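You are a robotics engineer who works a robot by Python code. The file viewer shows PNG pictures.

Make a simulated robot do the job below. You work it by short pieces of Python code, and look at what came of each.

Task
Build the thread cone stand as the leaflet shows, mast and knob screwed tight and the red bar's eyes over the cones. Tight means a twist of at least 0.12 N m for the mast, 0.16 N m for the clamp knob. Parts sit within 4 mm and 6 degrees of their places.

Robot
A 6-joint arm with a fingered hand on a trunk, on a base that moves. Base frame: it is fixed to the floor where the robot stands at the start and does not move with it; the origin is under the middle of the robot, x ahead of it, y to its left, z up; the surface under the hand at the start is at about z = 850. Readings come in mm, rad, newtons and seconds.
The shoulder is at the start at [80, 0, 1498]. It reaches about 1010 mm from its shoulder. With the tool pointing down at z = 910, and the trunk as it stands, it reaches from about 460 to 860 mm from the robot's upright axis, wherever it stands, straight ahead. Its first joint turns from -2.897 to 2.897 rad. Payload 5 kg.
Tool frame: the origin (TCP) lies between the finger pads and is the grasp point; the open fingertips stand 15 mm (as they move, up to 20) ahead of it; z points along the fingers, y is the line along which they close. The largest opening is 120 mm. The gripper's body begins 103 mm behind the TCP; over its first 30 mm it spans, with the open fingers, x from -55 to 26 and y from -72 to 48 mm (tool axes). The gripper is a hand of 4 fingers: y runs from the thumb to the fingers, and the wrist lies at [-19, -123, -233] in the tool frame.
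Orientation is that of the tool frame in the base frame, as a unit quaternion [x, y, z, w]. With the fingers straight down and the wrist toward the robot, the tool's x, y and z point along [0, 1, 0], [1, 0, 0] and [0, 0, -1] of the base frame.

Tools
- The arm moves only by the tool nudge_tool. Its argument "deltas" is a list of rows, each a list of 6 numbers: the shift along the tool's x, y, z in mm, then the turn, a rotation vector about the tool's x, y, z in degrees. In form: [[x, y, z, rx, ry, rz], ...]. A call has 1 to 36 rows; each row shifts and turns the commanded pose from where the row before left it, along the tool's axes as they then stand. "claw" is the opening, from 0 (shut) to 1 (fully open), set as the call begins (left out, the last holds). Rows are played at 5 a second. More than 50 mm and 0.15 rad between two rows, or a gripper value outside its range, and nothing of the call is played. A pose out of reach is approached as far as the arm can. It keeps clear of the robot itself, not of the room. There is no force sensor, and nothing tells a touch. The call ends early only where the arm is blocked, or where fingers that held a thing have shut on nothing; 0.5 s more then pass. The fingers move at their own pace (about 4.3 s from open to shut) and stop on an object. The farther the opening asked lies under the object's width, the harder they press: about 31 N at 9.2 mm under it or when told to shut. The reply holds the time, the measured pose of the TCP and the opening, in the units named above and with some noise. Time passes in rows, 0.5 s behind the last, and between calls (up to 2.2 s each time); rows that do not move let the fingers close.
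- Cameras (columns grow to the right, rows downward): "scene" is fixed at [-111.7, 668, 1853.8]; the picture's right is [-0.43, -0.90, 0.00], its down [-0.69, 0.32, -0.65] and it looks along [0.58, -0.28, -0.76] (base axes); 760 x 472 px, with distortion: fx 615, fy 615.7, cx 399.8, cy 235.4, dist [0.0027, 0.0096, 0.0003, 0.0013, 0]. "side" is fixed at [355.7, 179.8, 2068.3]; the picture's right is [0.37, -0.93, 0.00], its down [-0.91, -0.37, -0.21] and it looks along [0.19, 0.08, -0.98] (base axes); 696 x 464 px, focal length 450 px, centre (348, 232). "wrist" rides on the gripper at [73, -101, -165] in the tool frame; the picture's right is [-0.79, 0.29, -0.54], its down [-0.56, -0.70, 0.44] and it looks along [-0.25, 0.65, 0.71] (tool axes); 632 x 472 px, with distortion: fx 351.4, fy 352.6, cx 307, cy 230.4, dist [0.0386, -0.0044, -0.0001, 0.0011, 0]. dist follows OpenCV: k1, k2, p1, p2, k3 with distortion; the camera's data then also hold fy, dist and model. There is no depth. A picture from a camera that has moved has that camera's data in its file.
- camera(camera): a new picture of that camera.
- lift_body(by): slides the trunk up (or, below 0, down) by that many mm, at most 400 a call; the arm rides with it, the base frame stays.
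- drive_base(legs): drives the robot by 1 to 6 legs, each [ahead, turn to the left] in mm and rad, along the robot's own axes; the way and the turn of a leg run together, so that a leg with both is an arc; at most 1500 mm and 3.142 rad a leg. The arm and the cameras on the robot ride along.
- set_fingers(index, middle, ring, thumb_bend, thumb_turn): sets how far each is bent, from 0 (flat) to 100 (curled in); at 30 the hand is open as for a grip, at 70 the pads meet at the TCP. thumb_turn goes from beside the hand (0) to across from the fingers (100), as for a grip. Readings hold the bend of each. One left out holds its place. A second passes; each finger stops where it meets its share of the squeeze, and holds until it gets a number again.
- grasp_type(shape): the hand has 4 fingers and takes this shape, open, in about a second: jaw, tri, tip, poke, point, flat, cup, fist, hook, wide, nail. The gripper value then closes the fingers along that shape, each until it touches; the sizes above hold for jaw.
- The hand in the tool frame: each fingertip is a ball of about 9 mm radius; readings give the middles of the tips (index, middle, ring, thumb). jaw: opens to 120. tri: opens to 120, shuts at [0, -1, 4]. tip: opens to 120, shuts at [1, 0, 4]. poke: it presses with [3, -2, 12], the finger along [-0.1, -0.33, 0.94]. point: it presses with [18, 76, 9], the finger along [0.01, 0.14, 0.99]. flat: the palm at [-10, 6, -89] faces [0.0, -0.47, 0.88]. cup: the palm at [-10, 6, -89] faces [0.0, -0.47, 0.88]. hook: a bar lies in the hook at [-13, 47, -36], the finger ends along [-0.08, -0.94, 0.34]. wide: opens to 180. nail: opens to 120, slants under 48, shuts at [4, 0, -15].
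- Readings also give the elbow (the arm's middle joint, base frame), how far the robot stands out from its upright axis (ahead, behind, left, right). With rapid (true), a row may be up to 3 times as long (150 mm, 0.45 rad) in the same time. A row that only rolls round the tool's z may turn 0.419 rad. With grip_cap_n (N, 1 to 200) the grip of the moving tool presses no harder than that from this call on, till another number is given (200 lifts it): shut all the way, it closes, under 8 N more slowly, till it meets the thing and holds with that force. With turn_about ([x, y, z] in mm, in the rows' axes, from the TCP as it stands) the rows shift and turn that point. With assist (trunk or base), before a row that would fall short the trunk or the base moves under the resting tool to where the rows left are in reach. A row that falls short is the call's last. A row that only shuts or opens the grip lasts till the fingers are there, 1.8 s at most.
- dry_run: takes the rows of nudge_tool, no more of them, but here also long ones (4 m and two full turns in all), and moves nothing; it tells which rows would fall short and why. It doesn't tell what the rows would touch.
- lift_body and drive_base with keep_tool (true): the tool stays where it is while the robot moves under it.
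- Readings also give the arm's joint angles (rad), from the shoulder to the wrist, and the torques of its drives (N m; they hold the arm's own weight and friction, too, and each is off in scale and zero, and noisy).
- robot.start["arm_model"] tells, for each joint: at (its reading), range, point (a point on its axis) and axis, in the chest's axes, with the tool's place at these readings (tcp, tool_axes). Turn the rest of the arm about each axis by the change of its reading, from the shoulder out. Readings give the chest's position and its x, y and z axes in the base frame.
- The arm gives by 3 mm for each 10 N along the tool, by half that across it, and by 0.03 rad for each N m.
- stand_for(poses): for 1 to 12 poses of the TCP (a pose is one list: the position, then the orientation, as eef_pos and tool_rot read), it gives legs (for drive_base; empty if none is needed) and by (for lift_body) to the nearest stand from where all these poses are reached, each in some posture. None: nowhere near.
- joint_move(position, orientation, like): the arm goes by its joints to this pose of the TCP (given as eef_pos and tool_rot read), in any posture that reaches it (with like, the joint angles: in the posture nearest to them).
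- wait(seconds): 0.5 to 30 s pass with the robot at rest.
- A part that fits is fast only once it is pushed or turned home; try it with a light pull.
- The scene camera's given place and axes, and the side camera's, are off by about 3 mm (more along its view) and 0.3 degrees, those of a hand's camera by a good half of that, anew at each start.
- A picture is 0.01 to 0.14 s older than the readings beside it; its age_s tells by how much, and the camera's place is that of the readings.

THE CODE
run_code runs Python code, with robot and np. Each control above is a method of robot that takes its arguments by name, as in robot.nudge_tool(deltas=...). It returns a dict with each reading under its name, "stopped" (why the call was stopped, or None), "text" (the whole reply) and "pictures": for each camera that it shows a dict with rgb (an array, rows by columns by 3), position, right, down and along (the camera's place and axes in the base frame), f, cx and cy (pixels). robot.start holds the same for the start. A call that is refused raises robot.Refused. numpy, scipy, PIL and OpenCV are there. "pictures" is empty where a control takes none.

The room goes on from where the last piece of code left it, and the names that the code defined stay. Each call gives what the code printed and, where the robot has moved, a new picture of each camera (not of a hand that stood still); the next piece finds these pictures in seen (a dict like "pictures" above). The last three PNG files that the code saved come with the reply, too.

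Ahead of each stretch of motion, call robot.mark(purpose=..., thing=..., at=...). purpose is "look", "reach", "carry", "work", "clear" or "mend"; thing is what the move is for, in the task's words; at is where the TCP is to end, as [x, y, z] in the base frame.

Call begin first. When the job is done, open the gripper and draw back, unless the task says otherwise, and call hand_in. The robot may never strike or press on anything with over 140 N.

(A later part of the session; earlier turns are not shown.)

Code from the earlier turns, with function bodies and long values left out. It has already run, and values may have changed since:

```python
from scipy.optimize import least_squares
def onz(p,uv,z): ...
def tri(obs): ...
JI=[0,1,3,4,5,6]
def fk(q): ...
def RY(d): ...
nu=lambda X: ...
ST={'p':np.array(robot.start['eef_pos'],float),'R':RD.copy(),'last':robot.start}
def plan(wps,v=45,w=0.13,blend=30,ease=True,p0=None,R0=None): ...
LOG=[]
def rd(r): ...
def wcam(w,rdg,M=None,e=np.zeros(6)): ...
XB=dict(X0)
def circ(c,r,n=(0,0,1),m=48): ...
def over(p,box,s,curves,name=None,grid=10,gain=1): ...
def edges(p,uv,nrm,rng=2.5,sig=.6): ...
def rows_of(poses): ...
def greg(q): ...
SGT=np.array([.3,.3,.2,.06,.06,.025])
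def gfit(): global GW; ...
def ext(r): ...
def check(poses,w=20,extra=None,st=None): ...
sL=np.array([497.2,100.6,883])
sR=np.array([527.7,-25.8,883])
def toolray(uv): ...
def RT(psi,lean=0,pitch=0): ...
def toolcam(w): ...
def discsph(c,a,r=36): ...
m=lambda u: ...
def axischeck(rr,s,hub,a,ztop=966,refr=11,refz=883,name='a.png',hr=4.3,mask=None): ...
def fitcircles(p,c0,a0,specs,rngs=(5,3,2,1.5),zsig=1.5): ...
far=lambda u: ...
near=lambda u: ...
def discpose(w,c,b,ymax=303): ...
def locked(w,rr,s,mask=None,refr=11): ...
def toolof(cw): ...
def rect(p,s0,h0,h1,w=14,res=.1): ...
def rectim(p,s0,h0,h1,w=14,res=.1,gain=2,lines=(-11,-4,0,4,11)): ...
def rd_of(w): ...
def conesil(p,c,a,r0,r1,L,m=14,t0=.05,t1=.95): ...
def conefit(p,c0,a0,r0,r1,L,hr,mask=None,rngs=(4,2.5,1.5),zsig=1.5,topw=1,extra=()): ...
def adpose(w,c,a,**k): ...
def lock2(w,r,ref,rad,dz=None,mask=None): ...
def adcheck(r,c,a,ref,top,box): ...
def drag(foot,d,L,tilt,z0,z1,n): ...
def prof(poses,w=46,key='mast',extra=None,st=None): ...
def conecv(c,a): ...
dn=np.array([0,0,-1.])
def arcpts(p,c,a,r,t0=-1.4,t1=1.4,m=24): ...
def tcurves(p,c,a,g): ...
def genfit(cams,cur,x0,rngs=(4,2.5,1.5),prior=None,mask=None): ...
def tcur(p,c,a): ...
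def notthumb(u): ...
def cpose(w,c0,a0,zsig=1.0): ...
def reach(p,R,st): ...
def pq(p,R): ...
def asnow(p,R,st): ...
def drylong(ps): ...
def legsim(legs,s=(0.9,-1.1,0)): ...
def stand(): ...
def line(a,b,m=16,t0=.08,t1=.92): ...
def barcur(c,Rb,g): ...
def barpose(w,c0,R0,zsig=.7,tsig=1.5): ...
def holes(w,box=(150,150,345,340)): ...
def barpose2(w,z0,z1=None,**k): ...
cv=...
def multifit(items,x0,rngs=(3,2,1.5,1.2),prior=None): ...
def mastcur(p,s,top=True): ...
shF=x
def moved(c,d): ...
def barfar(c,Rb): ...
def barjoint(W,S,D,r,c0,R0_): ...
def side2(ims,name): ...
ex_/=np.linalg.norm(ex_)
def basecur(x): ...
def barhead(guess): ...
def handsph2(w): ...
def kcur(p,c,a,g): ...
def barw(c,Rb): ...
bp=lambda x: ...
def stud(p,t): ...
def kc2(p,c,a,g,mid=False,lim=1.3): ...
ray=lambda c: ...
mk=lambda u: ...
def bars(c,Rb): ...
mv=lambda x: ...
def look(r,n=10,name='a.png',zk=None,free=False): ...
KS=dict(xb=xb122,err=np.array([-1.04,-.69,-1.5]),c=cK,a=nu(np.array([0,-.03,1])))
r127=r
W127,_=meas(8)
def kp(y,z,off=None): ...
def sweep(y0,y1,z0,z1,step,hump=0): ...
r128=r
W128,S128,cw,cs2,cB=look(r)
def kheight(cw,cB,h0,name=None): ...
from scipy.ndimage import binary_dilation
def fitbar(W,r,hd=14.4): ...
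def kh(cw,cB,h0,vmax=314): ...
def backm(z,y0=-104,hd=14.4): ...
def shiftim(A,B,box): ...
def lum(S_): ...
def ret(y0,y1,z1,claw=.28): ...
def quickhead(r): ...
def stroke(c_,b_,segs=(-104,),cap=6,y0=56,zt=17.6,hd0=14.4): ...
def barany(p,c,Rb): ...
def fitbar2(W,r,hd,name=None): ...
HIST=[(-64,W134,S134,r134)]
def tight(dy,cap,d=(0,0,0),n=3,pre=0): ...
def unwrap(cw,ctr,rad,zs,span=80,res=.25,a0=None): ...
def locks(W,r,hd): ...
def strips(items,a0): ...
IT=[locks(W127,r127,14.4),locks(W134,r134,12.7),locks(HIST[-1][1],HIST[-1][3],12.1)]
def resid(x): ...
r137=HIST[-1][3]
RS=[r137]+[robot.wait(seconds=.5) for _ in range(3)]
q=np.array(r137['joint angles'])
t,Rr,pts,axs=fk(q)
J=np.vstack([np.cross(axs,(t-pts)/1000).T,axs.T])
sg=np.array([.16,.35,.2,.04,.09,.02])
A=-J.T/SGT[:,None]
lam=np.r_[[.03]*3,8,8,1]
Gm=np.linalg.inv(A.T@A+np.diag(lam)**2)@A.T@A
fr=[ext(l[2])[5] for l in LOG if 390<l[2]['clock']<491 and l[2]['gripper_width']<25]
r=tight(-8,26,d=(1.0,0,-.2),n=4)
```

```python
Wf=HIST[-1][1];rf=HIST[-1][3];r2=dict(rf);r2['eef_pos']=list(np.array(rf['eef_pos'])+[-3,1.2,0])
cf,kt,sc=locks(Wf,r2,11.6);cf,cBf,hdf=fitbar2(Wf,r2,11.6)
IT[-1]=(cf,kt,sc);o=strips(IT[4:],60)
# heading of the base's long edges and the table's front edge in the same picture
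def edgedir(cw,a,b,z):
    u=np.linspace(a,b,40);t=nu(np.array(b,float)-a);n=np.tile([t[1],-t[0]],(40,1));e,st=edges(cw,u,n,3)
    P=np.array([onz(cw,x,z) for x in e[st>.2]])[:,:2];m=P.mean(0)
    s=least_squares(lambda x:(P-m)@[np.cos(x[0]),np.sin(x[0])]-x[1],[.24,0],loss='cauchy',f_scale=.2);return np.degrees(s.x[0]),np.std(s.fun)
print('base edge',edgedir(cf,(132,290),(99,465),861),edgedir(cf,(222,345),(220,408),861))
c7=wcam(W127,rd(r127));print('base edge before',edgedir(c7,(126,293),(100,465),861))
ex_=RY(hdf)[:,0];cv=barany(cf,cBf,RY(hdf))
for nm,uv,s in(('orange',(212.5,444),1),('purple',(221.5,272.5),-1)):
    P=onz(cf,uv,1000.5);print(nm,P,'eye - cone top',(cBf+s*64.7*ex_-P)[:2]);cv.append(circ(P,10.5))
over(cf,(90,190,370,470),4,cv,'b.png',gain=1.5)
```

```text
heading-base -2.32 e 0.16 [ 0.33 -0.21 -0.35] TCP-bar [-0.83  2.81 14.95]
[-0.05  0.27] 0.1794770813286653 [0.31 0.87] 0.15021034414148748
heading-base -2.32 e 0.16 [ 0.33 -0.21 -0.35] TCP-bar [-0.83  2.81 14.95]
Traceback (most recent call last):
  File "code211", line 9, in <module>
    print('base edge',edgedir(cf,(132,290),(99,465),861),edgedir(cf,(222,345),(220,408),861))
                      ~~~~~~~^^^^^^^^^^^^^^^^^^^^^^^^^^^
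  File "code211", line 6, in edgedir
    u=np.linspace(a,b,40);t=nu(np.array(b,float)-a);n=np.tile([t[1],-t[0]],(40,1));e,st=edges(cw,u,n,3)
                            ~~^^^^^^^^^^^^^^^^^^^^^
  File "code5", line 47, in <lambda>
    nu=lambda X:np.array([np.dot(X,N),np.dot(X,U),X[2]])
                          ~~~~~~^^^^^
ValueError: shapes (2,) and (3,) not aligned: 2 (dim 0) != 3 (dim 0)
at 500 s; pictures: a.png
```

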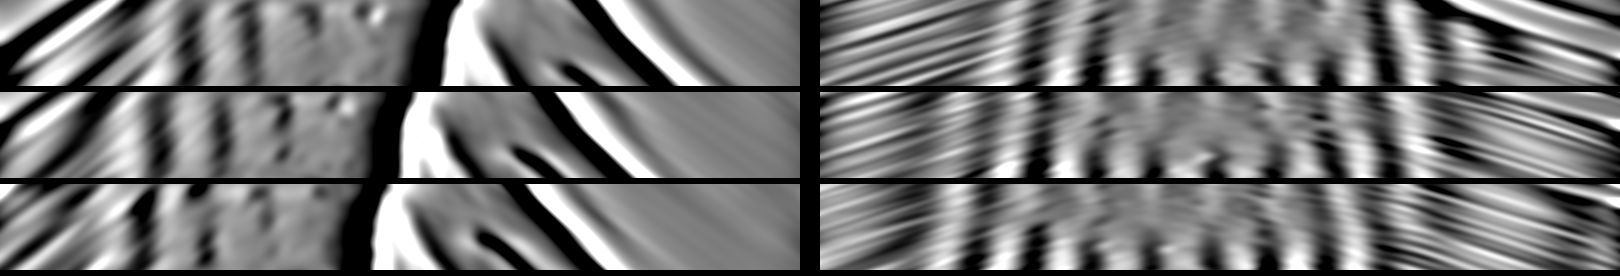

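```python
def edgedir(cw,a,b,z):
    u=np.linspace(a,b,40);t=np.array(b,float)-a;t/=np.linalg.norm(t);n=np.tile([t[1],-t[0]],(40,1));e,st=edges(cw,u,n,3)
    P=np.array([onz(cw,x,z) for x in e[st>.2]])[:,:2];m=P.mean(0)
    s=least_squares(lambda x:(P-m)@[np.cos(x[0]),np.sin(x[0])]-x[1],[.24,0],loss='cauchy',f_scale=.2);return round(np.degrees(s.x[0]),2),round(np.std(s.fun),2)
print('bar',hdf,'base edge',edgedir(cf,(132,290),(99,465),861),edgedir(cf,(222,345),(220,408),861))
c7=wcam(W127,rd(r127));print('base edge before',edgedir(c7,(126,293),(100,465),861))
ex_=RY(hdf)[:,0];cv=barany(cf,cBf,RY(hdf))
for nm,uv,s in(('orange',(212.5,444),1),('purple',(221.5,272.5),-1)):
    P=onz(cf,uv,1000.5);print(nm,P,'eye - cone top',(cBf+s*64.7*ex_-P)[:2],'eye - spindle',(shF+s*64.7*ex_-(sL if s>0 else sR))[:2]);cv.append(circ(P,10.5))
over(cf,(90,190,370,470),4,cv,'b.png',gain=1.5)
```

```text
bar 11.533756618639703 base edge (np.float64(13.75), np.float64(0.11)) (np.float64(13.73), np.float64(0.63))
base edge before (np.float64(13.74), np.float64(0.14))
orange [ 500.68   99.7  1000.5 ] eye - cone top [-1.99 -0.11] eye - spindle [ 2.41 -0.22]
purple [ 532.03  -25.13 1000.5 ] eye - cone top [-7.47 -2.08] eye - spindle [-2.22 -0.6 ]
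at 500 s; pictures: b.png
```

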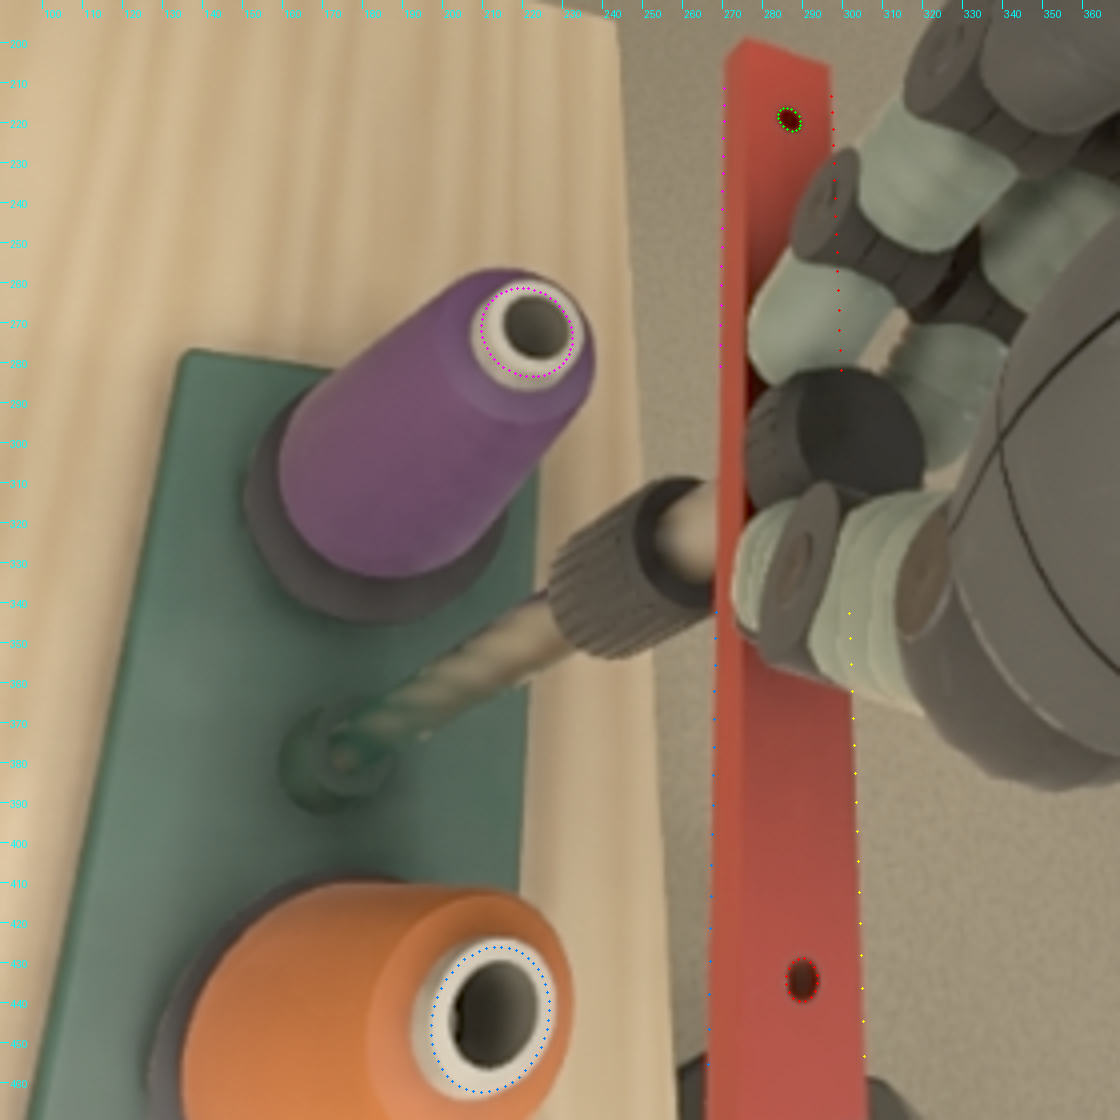

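```python
c8,b8,_=fitbar(W128,r128);c8=moved(c8,shF+[0,0,7.9]-b8);cg=moved(cf,shF+[0,0,7.9]-cBf)
for nm,s,g1,g2 in(('orange',sL,(198,279),(213.3,443)),('purple',sR,(251,439),(223.3,270.8))):
    P,e=tri([(c8,g1),(cg,g2)])
    x,e=genfit([c8,cg],lambda p,x:[circ(x[:3],x[3])],np.r_[P,7.5],rngs=(2.5,1.5,1.2));print(nm,x,e,'top - spindle',x[:2]-s[:2])
p0=ST['p'].copy();R0_=ST['R']
wps=[(p0+[0,0,85],R0_),(np.array([420,60,1235.]),RT(-70,0,2))]
ps=plan(wps,v=30,blend=35);check(ps[2:],120);prof(ps,60,'bar');print(robot.dry_run(deltas=rows_of(ps))['text'])
```

```text
heading-base 0.62 e 0.14 TCP-bar [ 0.16 -1.01 17.67]
orange [500.77  99.66 998.98   7.79] 0.10043410611432346 top - spindle [ 3.57 -0.94]
purple [531.26 -26.75 999.35   7.8 ] 0.10498763838896061 top - spindle [ 3.56 -0.95]
n 7 ik 14.6 [ 0.97  0.36  0.    2.26 -0.54 -2.01  0.42] {'mast': (80.3, 0), 'coneL': (162.0, 0), 'coneR': (165.6, 0), 'bar': (61.7, 0), 'leaflet': (263.9, 0), 'wall': (239.9, 0)}
bar [(10, 177), (33, 189), (61, 201), (82, 211), (94, 224), (106, 238), (120, 253), (129, 263), (133, 268)]
would fall short: row 4 (row 4: joint 5 at its end (1 is at the shoulder); short by 24.0 mm and 0.035 rad; no clear posture reaches the last pose from here; it does with the base -200.0 mm ahead and 0.0 to the left; it does with the tool turned by [0.087, -0.244, 0.0] rad about the base axes; with assist the robot looks for a place from which the rows are in reach)
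fingertips at the last pose, as now bent (base frame): [[440.0, 49.0, 1234.0], [418.0, 41.0, 1233.0], [390.0, 55.0, 1316.0], [417.0, 75.0, 1234.0]]
at 500 s; pictures: scene, wrist, side
```

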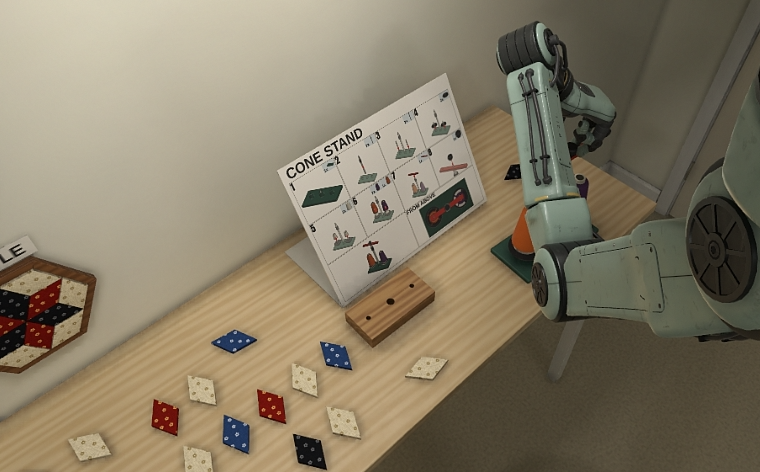

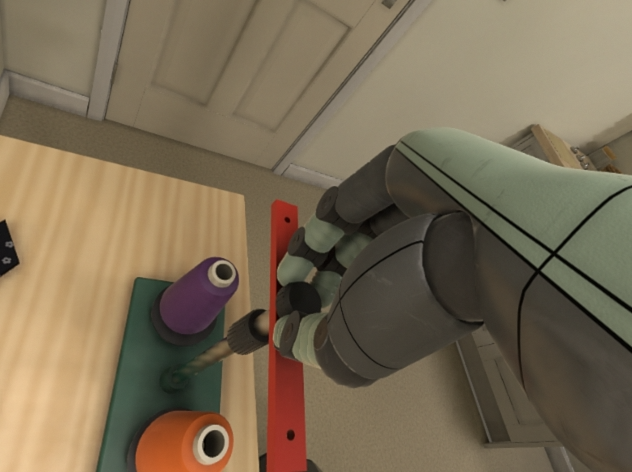

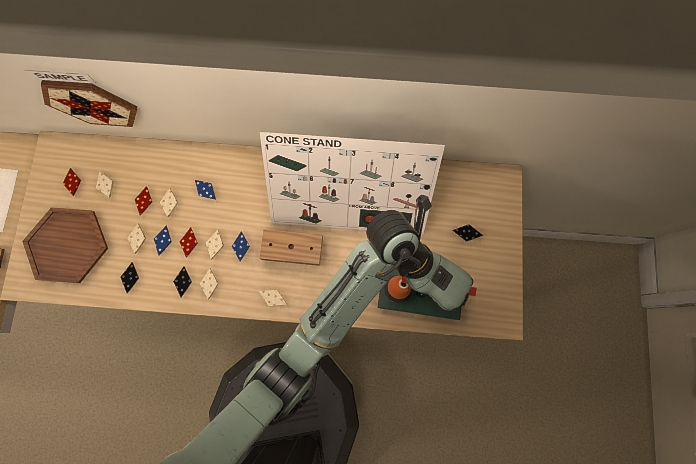

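```python
print(XB if 'XB' in globals() else None)
def model(p):
    cv=[]
    for s in(sL,sR):
        cv+= [circ([s[0],s[1],z],rr) for z,rr in((883,36),(999,7.8))]
    cv+=[circ([shF[0],shF[1],z],rr) for z,rr in((862,15),(880,12))]+mastcur(p,shF,False)+list(conesil(p,shF+70*dn,dn,7,7,140,14))
    return cv
over(c8,(80,250,290,472),6,model(c8),'a.png',gain=1.7);over(cg,(90,250,300,472),6,model(cg),'b.png',gain=1.9)
```

```text
{'sockL': array([477.68, 112.23, 882.98]), 'sockR': array([517.2 , -11.58, 883.01]), 'stud': array([497.79,  50.22, 892.68]), 'masttop': array([ 494.99,  405.16, 1086.35]), 'spinL': array([480.49, 457.59, 962.91]), 'spinR': array([511.56, 352.23, 962.91]), 'spinLb': array([480.68, 457.98, 881.08]), 'spinRb': array([511.6 , 352.56, 881.53]), 'mastb': array([496.03, 405.35, 882.73]), 'adA': array([533.07, 266.12, 896.49]), 'discA': array([455.08, 231.24, 867.47]), 'knob': array([597.26, 181.18, 866.95]), 'b1': array([515.68, 170.25, 858.3 ]), 'b2': array([582.27, -36.75, 859.64]), 'b3': array([479.56, -68.89, 862.71]), 'b4': array([412.77, 138.42, 862.72]), 'r1': array([510.98, 492.79, 882.44]), 'r3': array([479.74, 317.45, 882.28]), 'r4': array([435.31, 470.41, 880.44]), 'discB': array([627.05, 600.09, 867.49]), 'barc': array([623.39, 751.83, 859.19]), 'barL': array([605.16, 814.12, 859.23]), 'barR': array([641.46, 689.53, 859.24]), 'purple': array([567.74, 889.13, 963.19]), 'orange': array([836.2 ,  27.73, 963.2 ]), 'adB': array([851.11, -67.02, 896.52]), 'k1': array([710.  ,  16.55, 852.69]), 'k2': array([725.58, -66.68, 857.85]), 'k3': array([742.46, -20.88, 856.72]), 'k4': array([694.91, -30.25, 851.44]), 'bl1': array([572.98, 738.67, 855.86]), 'bl2': array([542.59, 659.38, 854.22]), 'blc': array([558.37, 702.89, 858.23]), 'tcorner': array([ 963.75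, -105.2 ,  851.39]), 'leafTL': array([ 683.23,  532.79, 1116.06]), 'leafTR': array([ 811.28,  132.83, 1115.56]), 'leafBR': array([668.79,  86.57, 853.92]), 'leafBL': array([540.27, 486.58, 856.3 ]), 'fl1': array([444.95, 535.62, 859.91]), 'fl2': array([460.56, 539.83, 859.25])}
at 500 s; pictures: a.png, b.png
```

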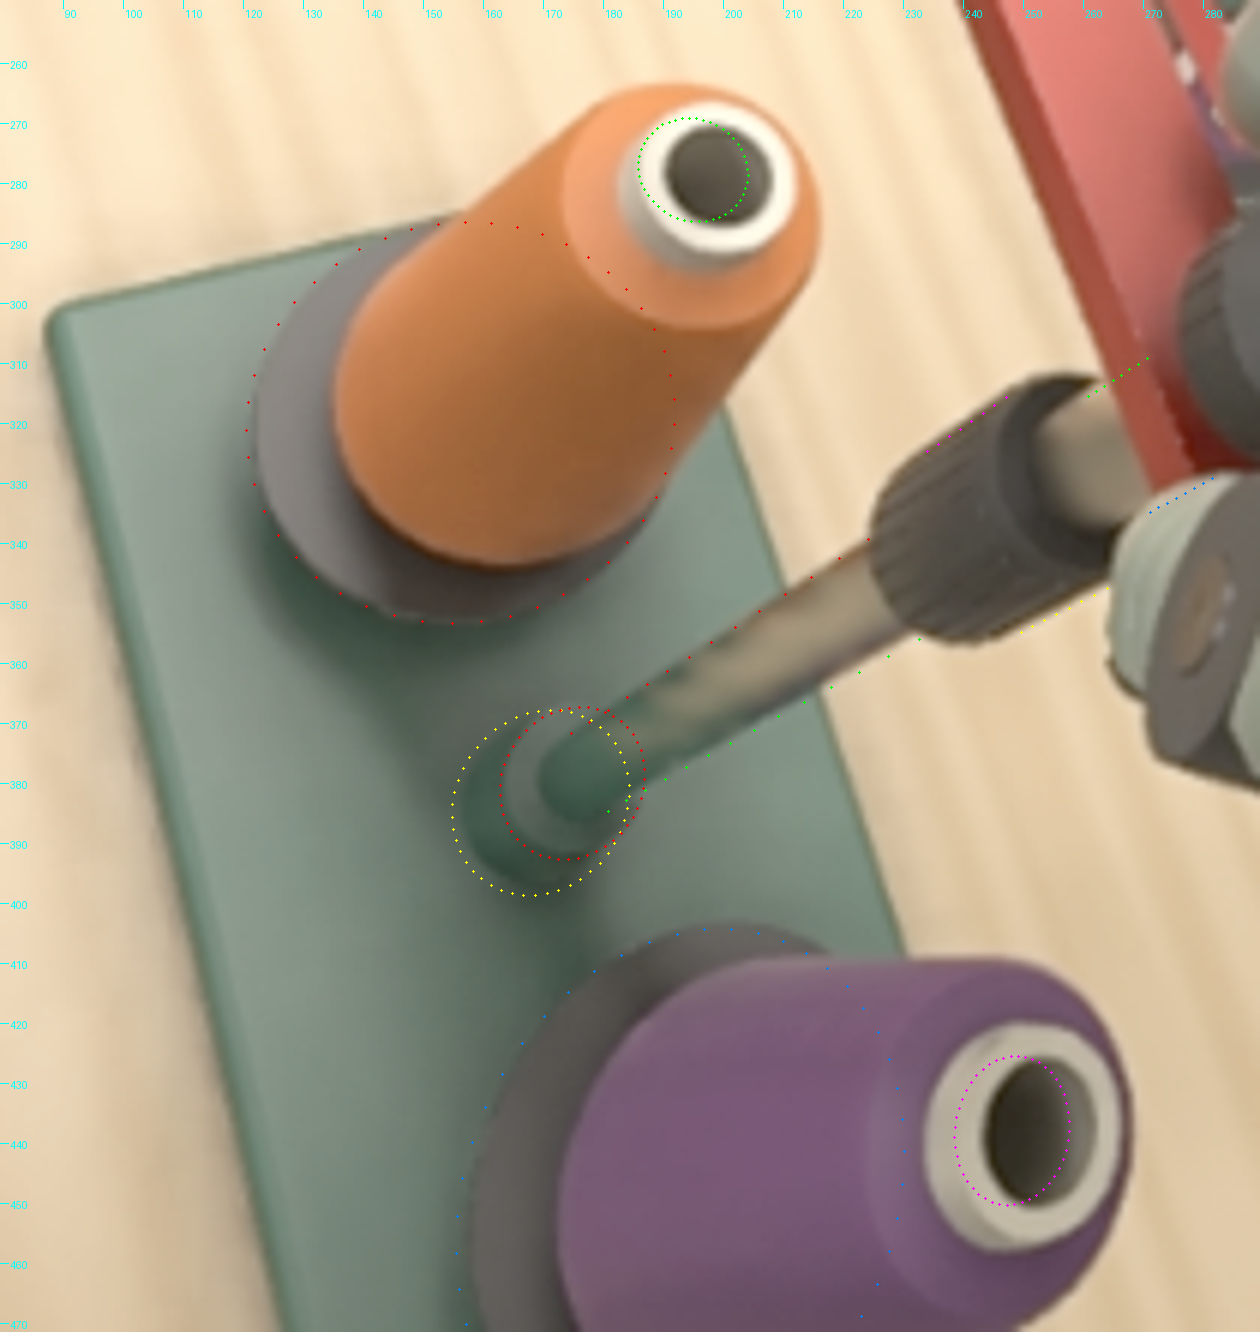

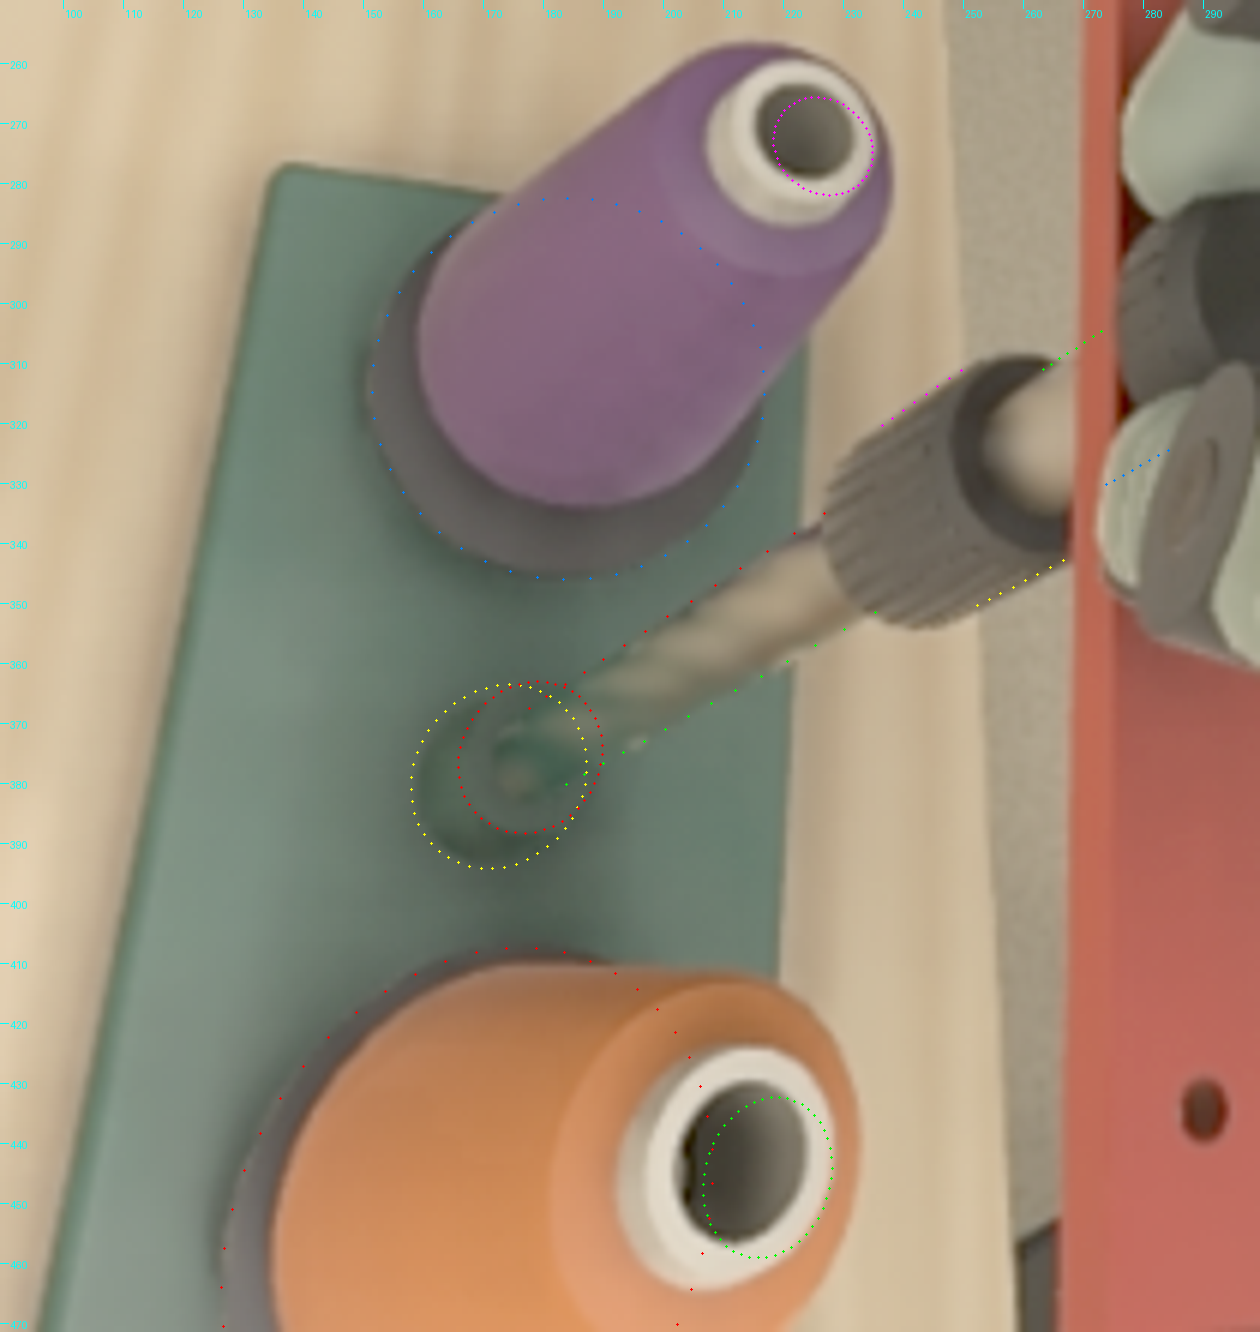

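```python
for nm,s,T_ in(('orange',sL,np.array([500.77,99.66,998.98])),('purple',sR,np.array([531.26,-26.75,999.35]))):
    def cur(p,x):
        b=np.array([x[0],x[1],x[2]]);a=(b-T_)/np.linalg.norm(b-T_);t=T_+a*x[5]
        return [arcpts(p,b,a,x[3],-1.3,1.3)]+list(conesil(p,t,a,x[4],x[3],np.linalg.norm(b-t),12))+[arcpts(p,t,a,x[4],np.pi-1.1,np.pi+1.1,14)]
    x,e=genfit([c8,cg],cur,[s[0]+1,s[1],897,28,19,8],rngs=(4,3,2,1.5),mask=lambda u:u[:,1]<468)
    b=x[:3];print(nm,x,round(e,2),'bottom - spindle',b[:2]-s[:2],'lean',np.degrees(np.arctan2(np.linalg.norm((T_-b)[:2]),T_[2]-b[2])))
    side2([over(c8,(110,250,290,472),4,cur(c8,x),gain=1.5),over(cg,(110,250,290,472),4,cur(cg,x),gain=1.7)],nm+'.png')
for wps in ([(p0+[0,0,45],RT(-97,0,2)),(np.array([440,40,1215.]),RT(-50,0,2))],[(p0+[0,0,45],RT(-97,0,2)),(np.array([440,-40,1215.]),RT(-60,0,8))],[(p0+[0,0,50],RT(-97,0,2)),(np.array([420,-70,1225.]),RT(-70,0,10))]):
    ps=plan(wps,v=30,blend=25);check(ps[2:],120);prof(ps,60,'bar');print(robot.dry_run(deltas=rows_of(ps))['text'][:200])
```

```text
orange [500.78  99.58 900.8   30.02  20.66  14.07] 0.14 bottom - spindle [ 3.58 -1.02] lean 0.04749702293347817
purple [531.28 -26.9  901.59  30.13  20.49  14.02] 0.18 bottom - spindle [ 3.58 -1.1 ] lean 0.09157547702557756
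n 8 ik 0.0 [ 1.1   0.33  0.    2.21 -0.22 -1.89  0.19] {'mast': (72.8, 0), 'coneL': (148.4, 0), 'coneR': (152.4, 0), 'bar': (47.4, 0), 'leaflet': (270.1, 0), 'wall': (256.3, 0)}
bar [(9, 177), (31, 190), (48, 201), (57, 212), (67, 223), (76, 235), (86, 246), (95, 257), (102, 264), (105, 267)]
every row is in reach
fingertips at the last pose, as now bent (base frame): [[463.0, 35.0, 1214.0], [445.0, 20.0, 1213.0], [413.0, 24.0, 1295.0], [431.0, 52.0, 1214.0]]
n 7 ik 0.0 [ 1.19  0.36  0.    2.11 -0.3  -1.72  0.26] {'mast': (65.7, 0), 'coneL': (147.7, 0), 'coneR': (153.4, 0), 'bar': (46.7, 0), 'leaflet': (271.6, 0), 'wall': (258.0, 0)}
bar [(9, 177), (30, 189), (48, 199), (58, 208), (72, 219), (89, 231), (103, 244), (114, 253), (119, 257)]
every row is in reach
fingertips at the last pose, as now bent (base frame): [[461.0, -48.0, 1216.0], [441.0, -60.0, 1214.0], [406.0, -43.0, 1294.0], [434.0, -26.0, 1212.0]]
n 7 ik 0.0 [ 1.2   0.37  0.    2.1  -0.42 -1.73  0.35] {'mast': (66.6, 0), 'coneL': (151.4, 0), 'coneR': (157.4, 0), 'bar': (50.4, 0), 'leaflet': (273.2, 0), 'wall': (257.1, 0)}
bar [(9, 177), (31, 190), (51, 200), (64, 208), (80, 218), (100, 230), (123, 243), (139, 252), (146, 256)]
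every row is in reach
fingertips at the last pose, as now bent (base frame): [[439.0, -82.0, 1226.0], [418.0, -90.0, 1225.0], [385.0, -65.0, 1303.0], [416.0, -55.0, 1221.0]]
at 500 s; pictures: scene, wrist, side, orange.png, purple.png
```

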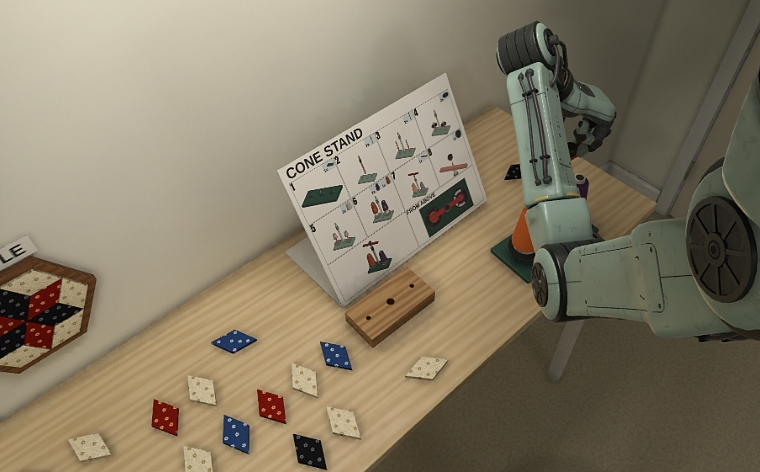

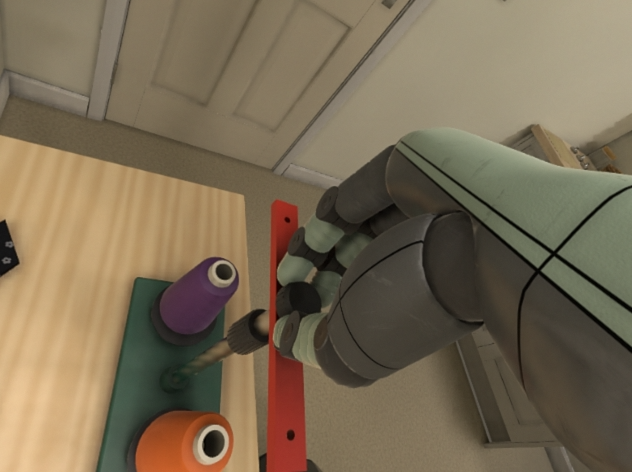

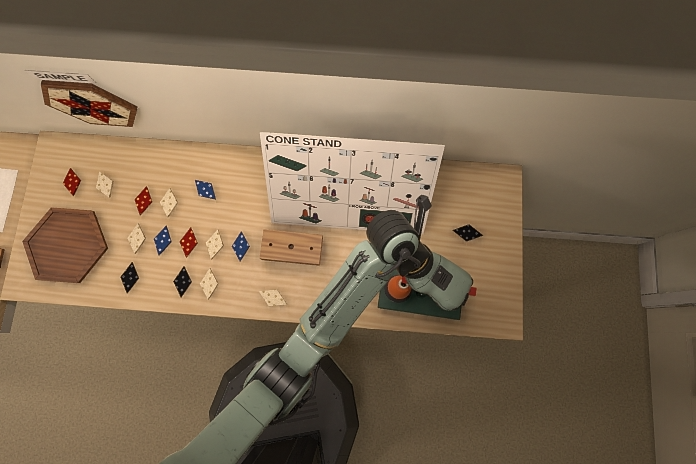

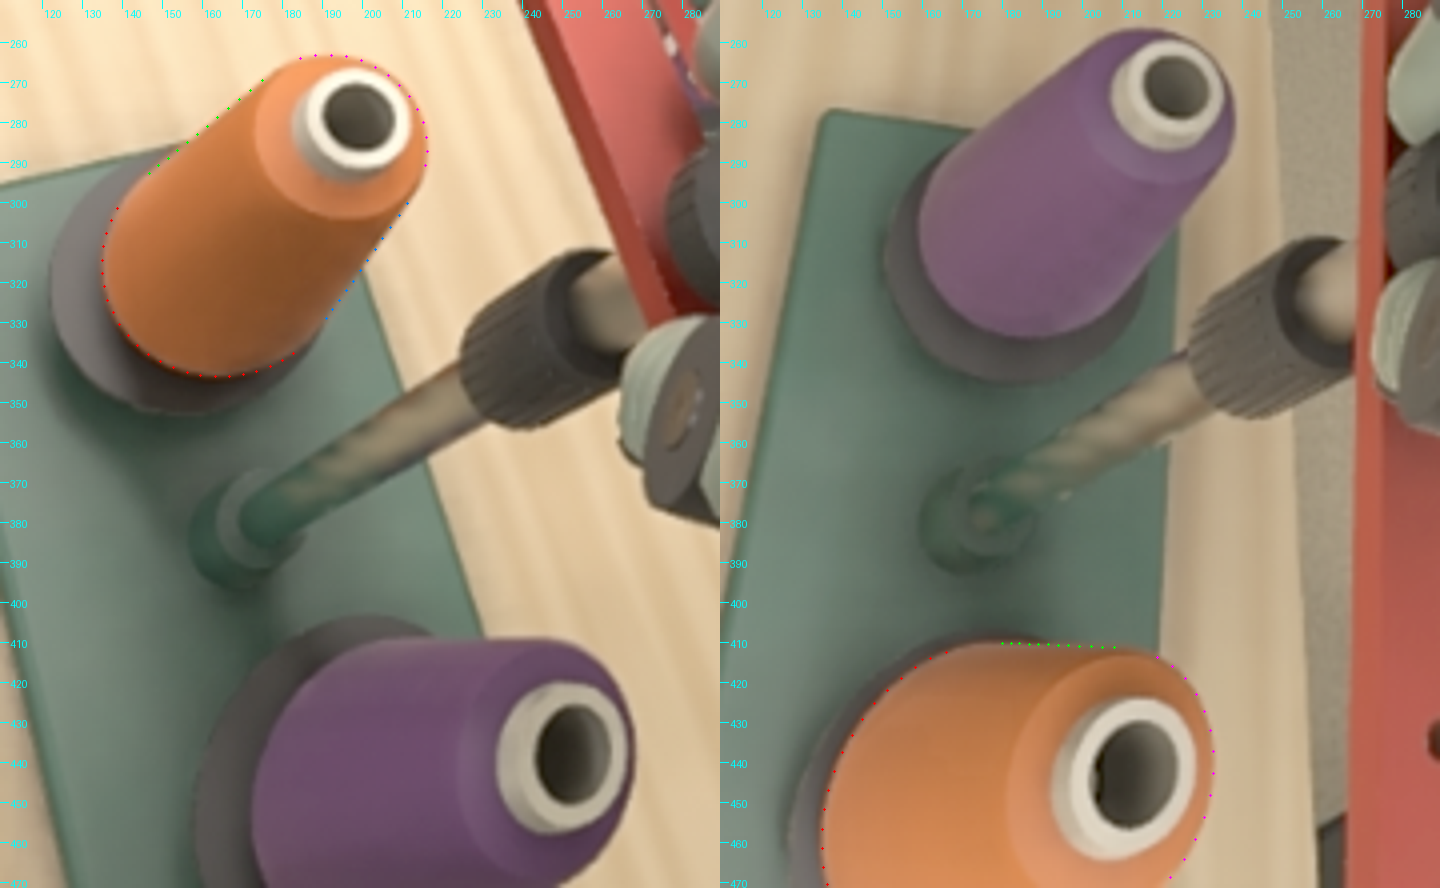

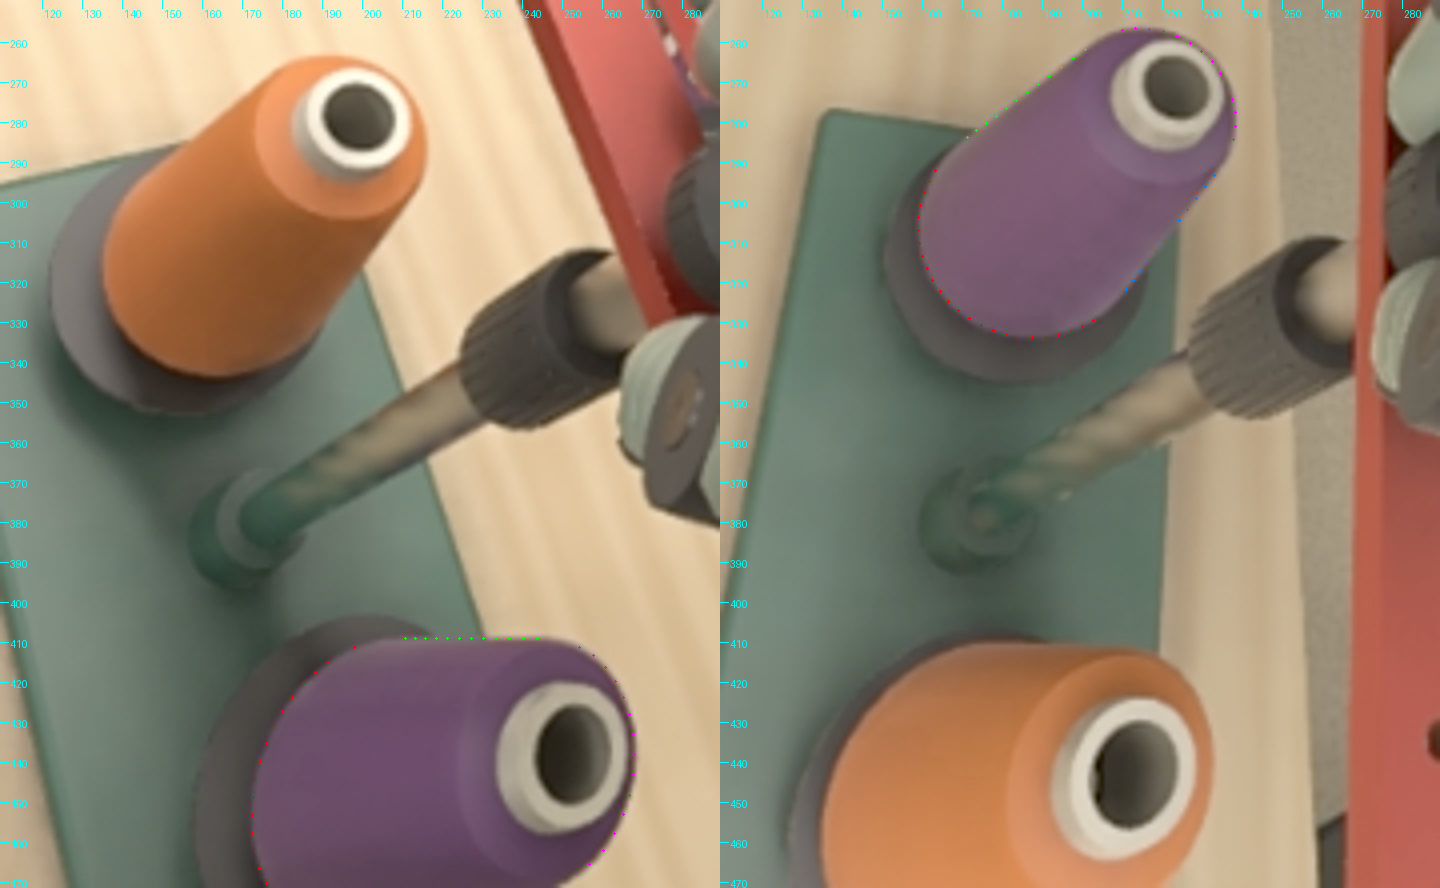

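```python
def colmask(p,kind):
    I=np.asarray(p['f32']);org=(I[...,0]>1.45*I[...,2])&(I[...,0]>1.25*I[...,1]);pur=(I[...,2]>1.15*I[...,1])&(I[...,0]>1.2*I[...,1])
    return binary_dilation(org|pur,iterations=3)
def mk_(p):
    m=colmask(p,0)
    def f(u):
        ui=np.clip(np.round(u).astype(int),0,[631,471]);return (~m[ui[:,1],ui[:,0]])&(u[:,1]<469)
    return f
cams=[c8,cg];ims=[[],[]];DISC={}
for nm,s in(('L',sL),('R',sR)):
    cur=lambda p,x:[circ(x[:3],x[3],m=72)]
    x,e=multifit([((lambda x,c=c:c),cur,mk_(c),1,1) for c in cams],[s[0],s[1],884,36],rngs=(2.5,2,1.5,1.2));print('disc',nm,x,e,x[:2]-s[:2]);DISC[nm]=x
    for i in(0,1):ims[i]+=cur(0,x)
cur=lambda p,x:list(conesil(p,np.array([x[0],x[1],1020]),(lambda v:v/np.linalg.norm(v))(np.array([x[2]-x[0],x[3]-x[1],-130])),x[4],x[4],130,20))
cur2=lambda p,x:[arcpts(p,x[:3],dn,x[3],-2,2,30)]
x,e=multifit([((lambda x,c=c:c),cur2,None,1,1) for c in cams],[shF[0],shF[1],880,12],rngs=(2,1.5,1.2));print('boss',x,e,x[:2]-shF[:2])
for i in(0,1):ims[i]+=cur2(cams[i],x)
side2([over(c8,(110,250,290,472),5,ims[0],gain=1.8),over(cg,(110,250,290,472),5,ims[1],gain=2)],'a.png')
side2([over(toolcam(h[1]),b,14,[],gain=1.8) for h,b in((HIST[0],(135,400,185,450)),(HIST[2],(150,410,200,460)))],'b.png')
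```

```text
disc L [497.83 100.59 885.06  36.01] 0.3613120735782568 [ 0.63 -0.01]
disc R [528.7  -25.01 886.62  35.67] 0.1979683576041366 [1.   0.79]
boss [512.41  37.61 883.31  11.98] 0.18123726508722482 [-0.13  0.62]
at 500 s; pictures: a.png, b.png
```

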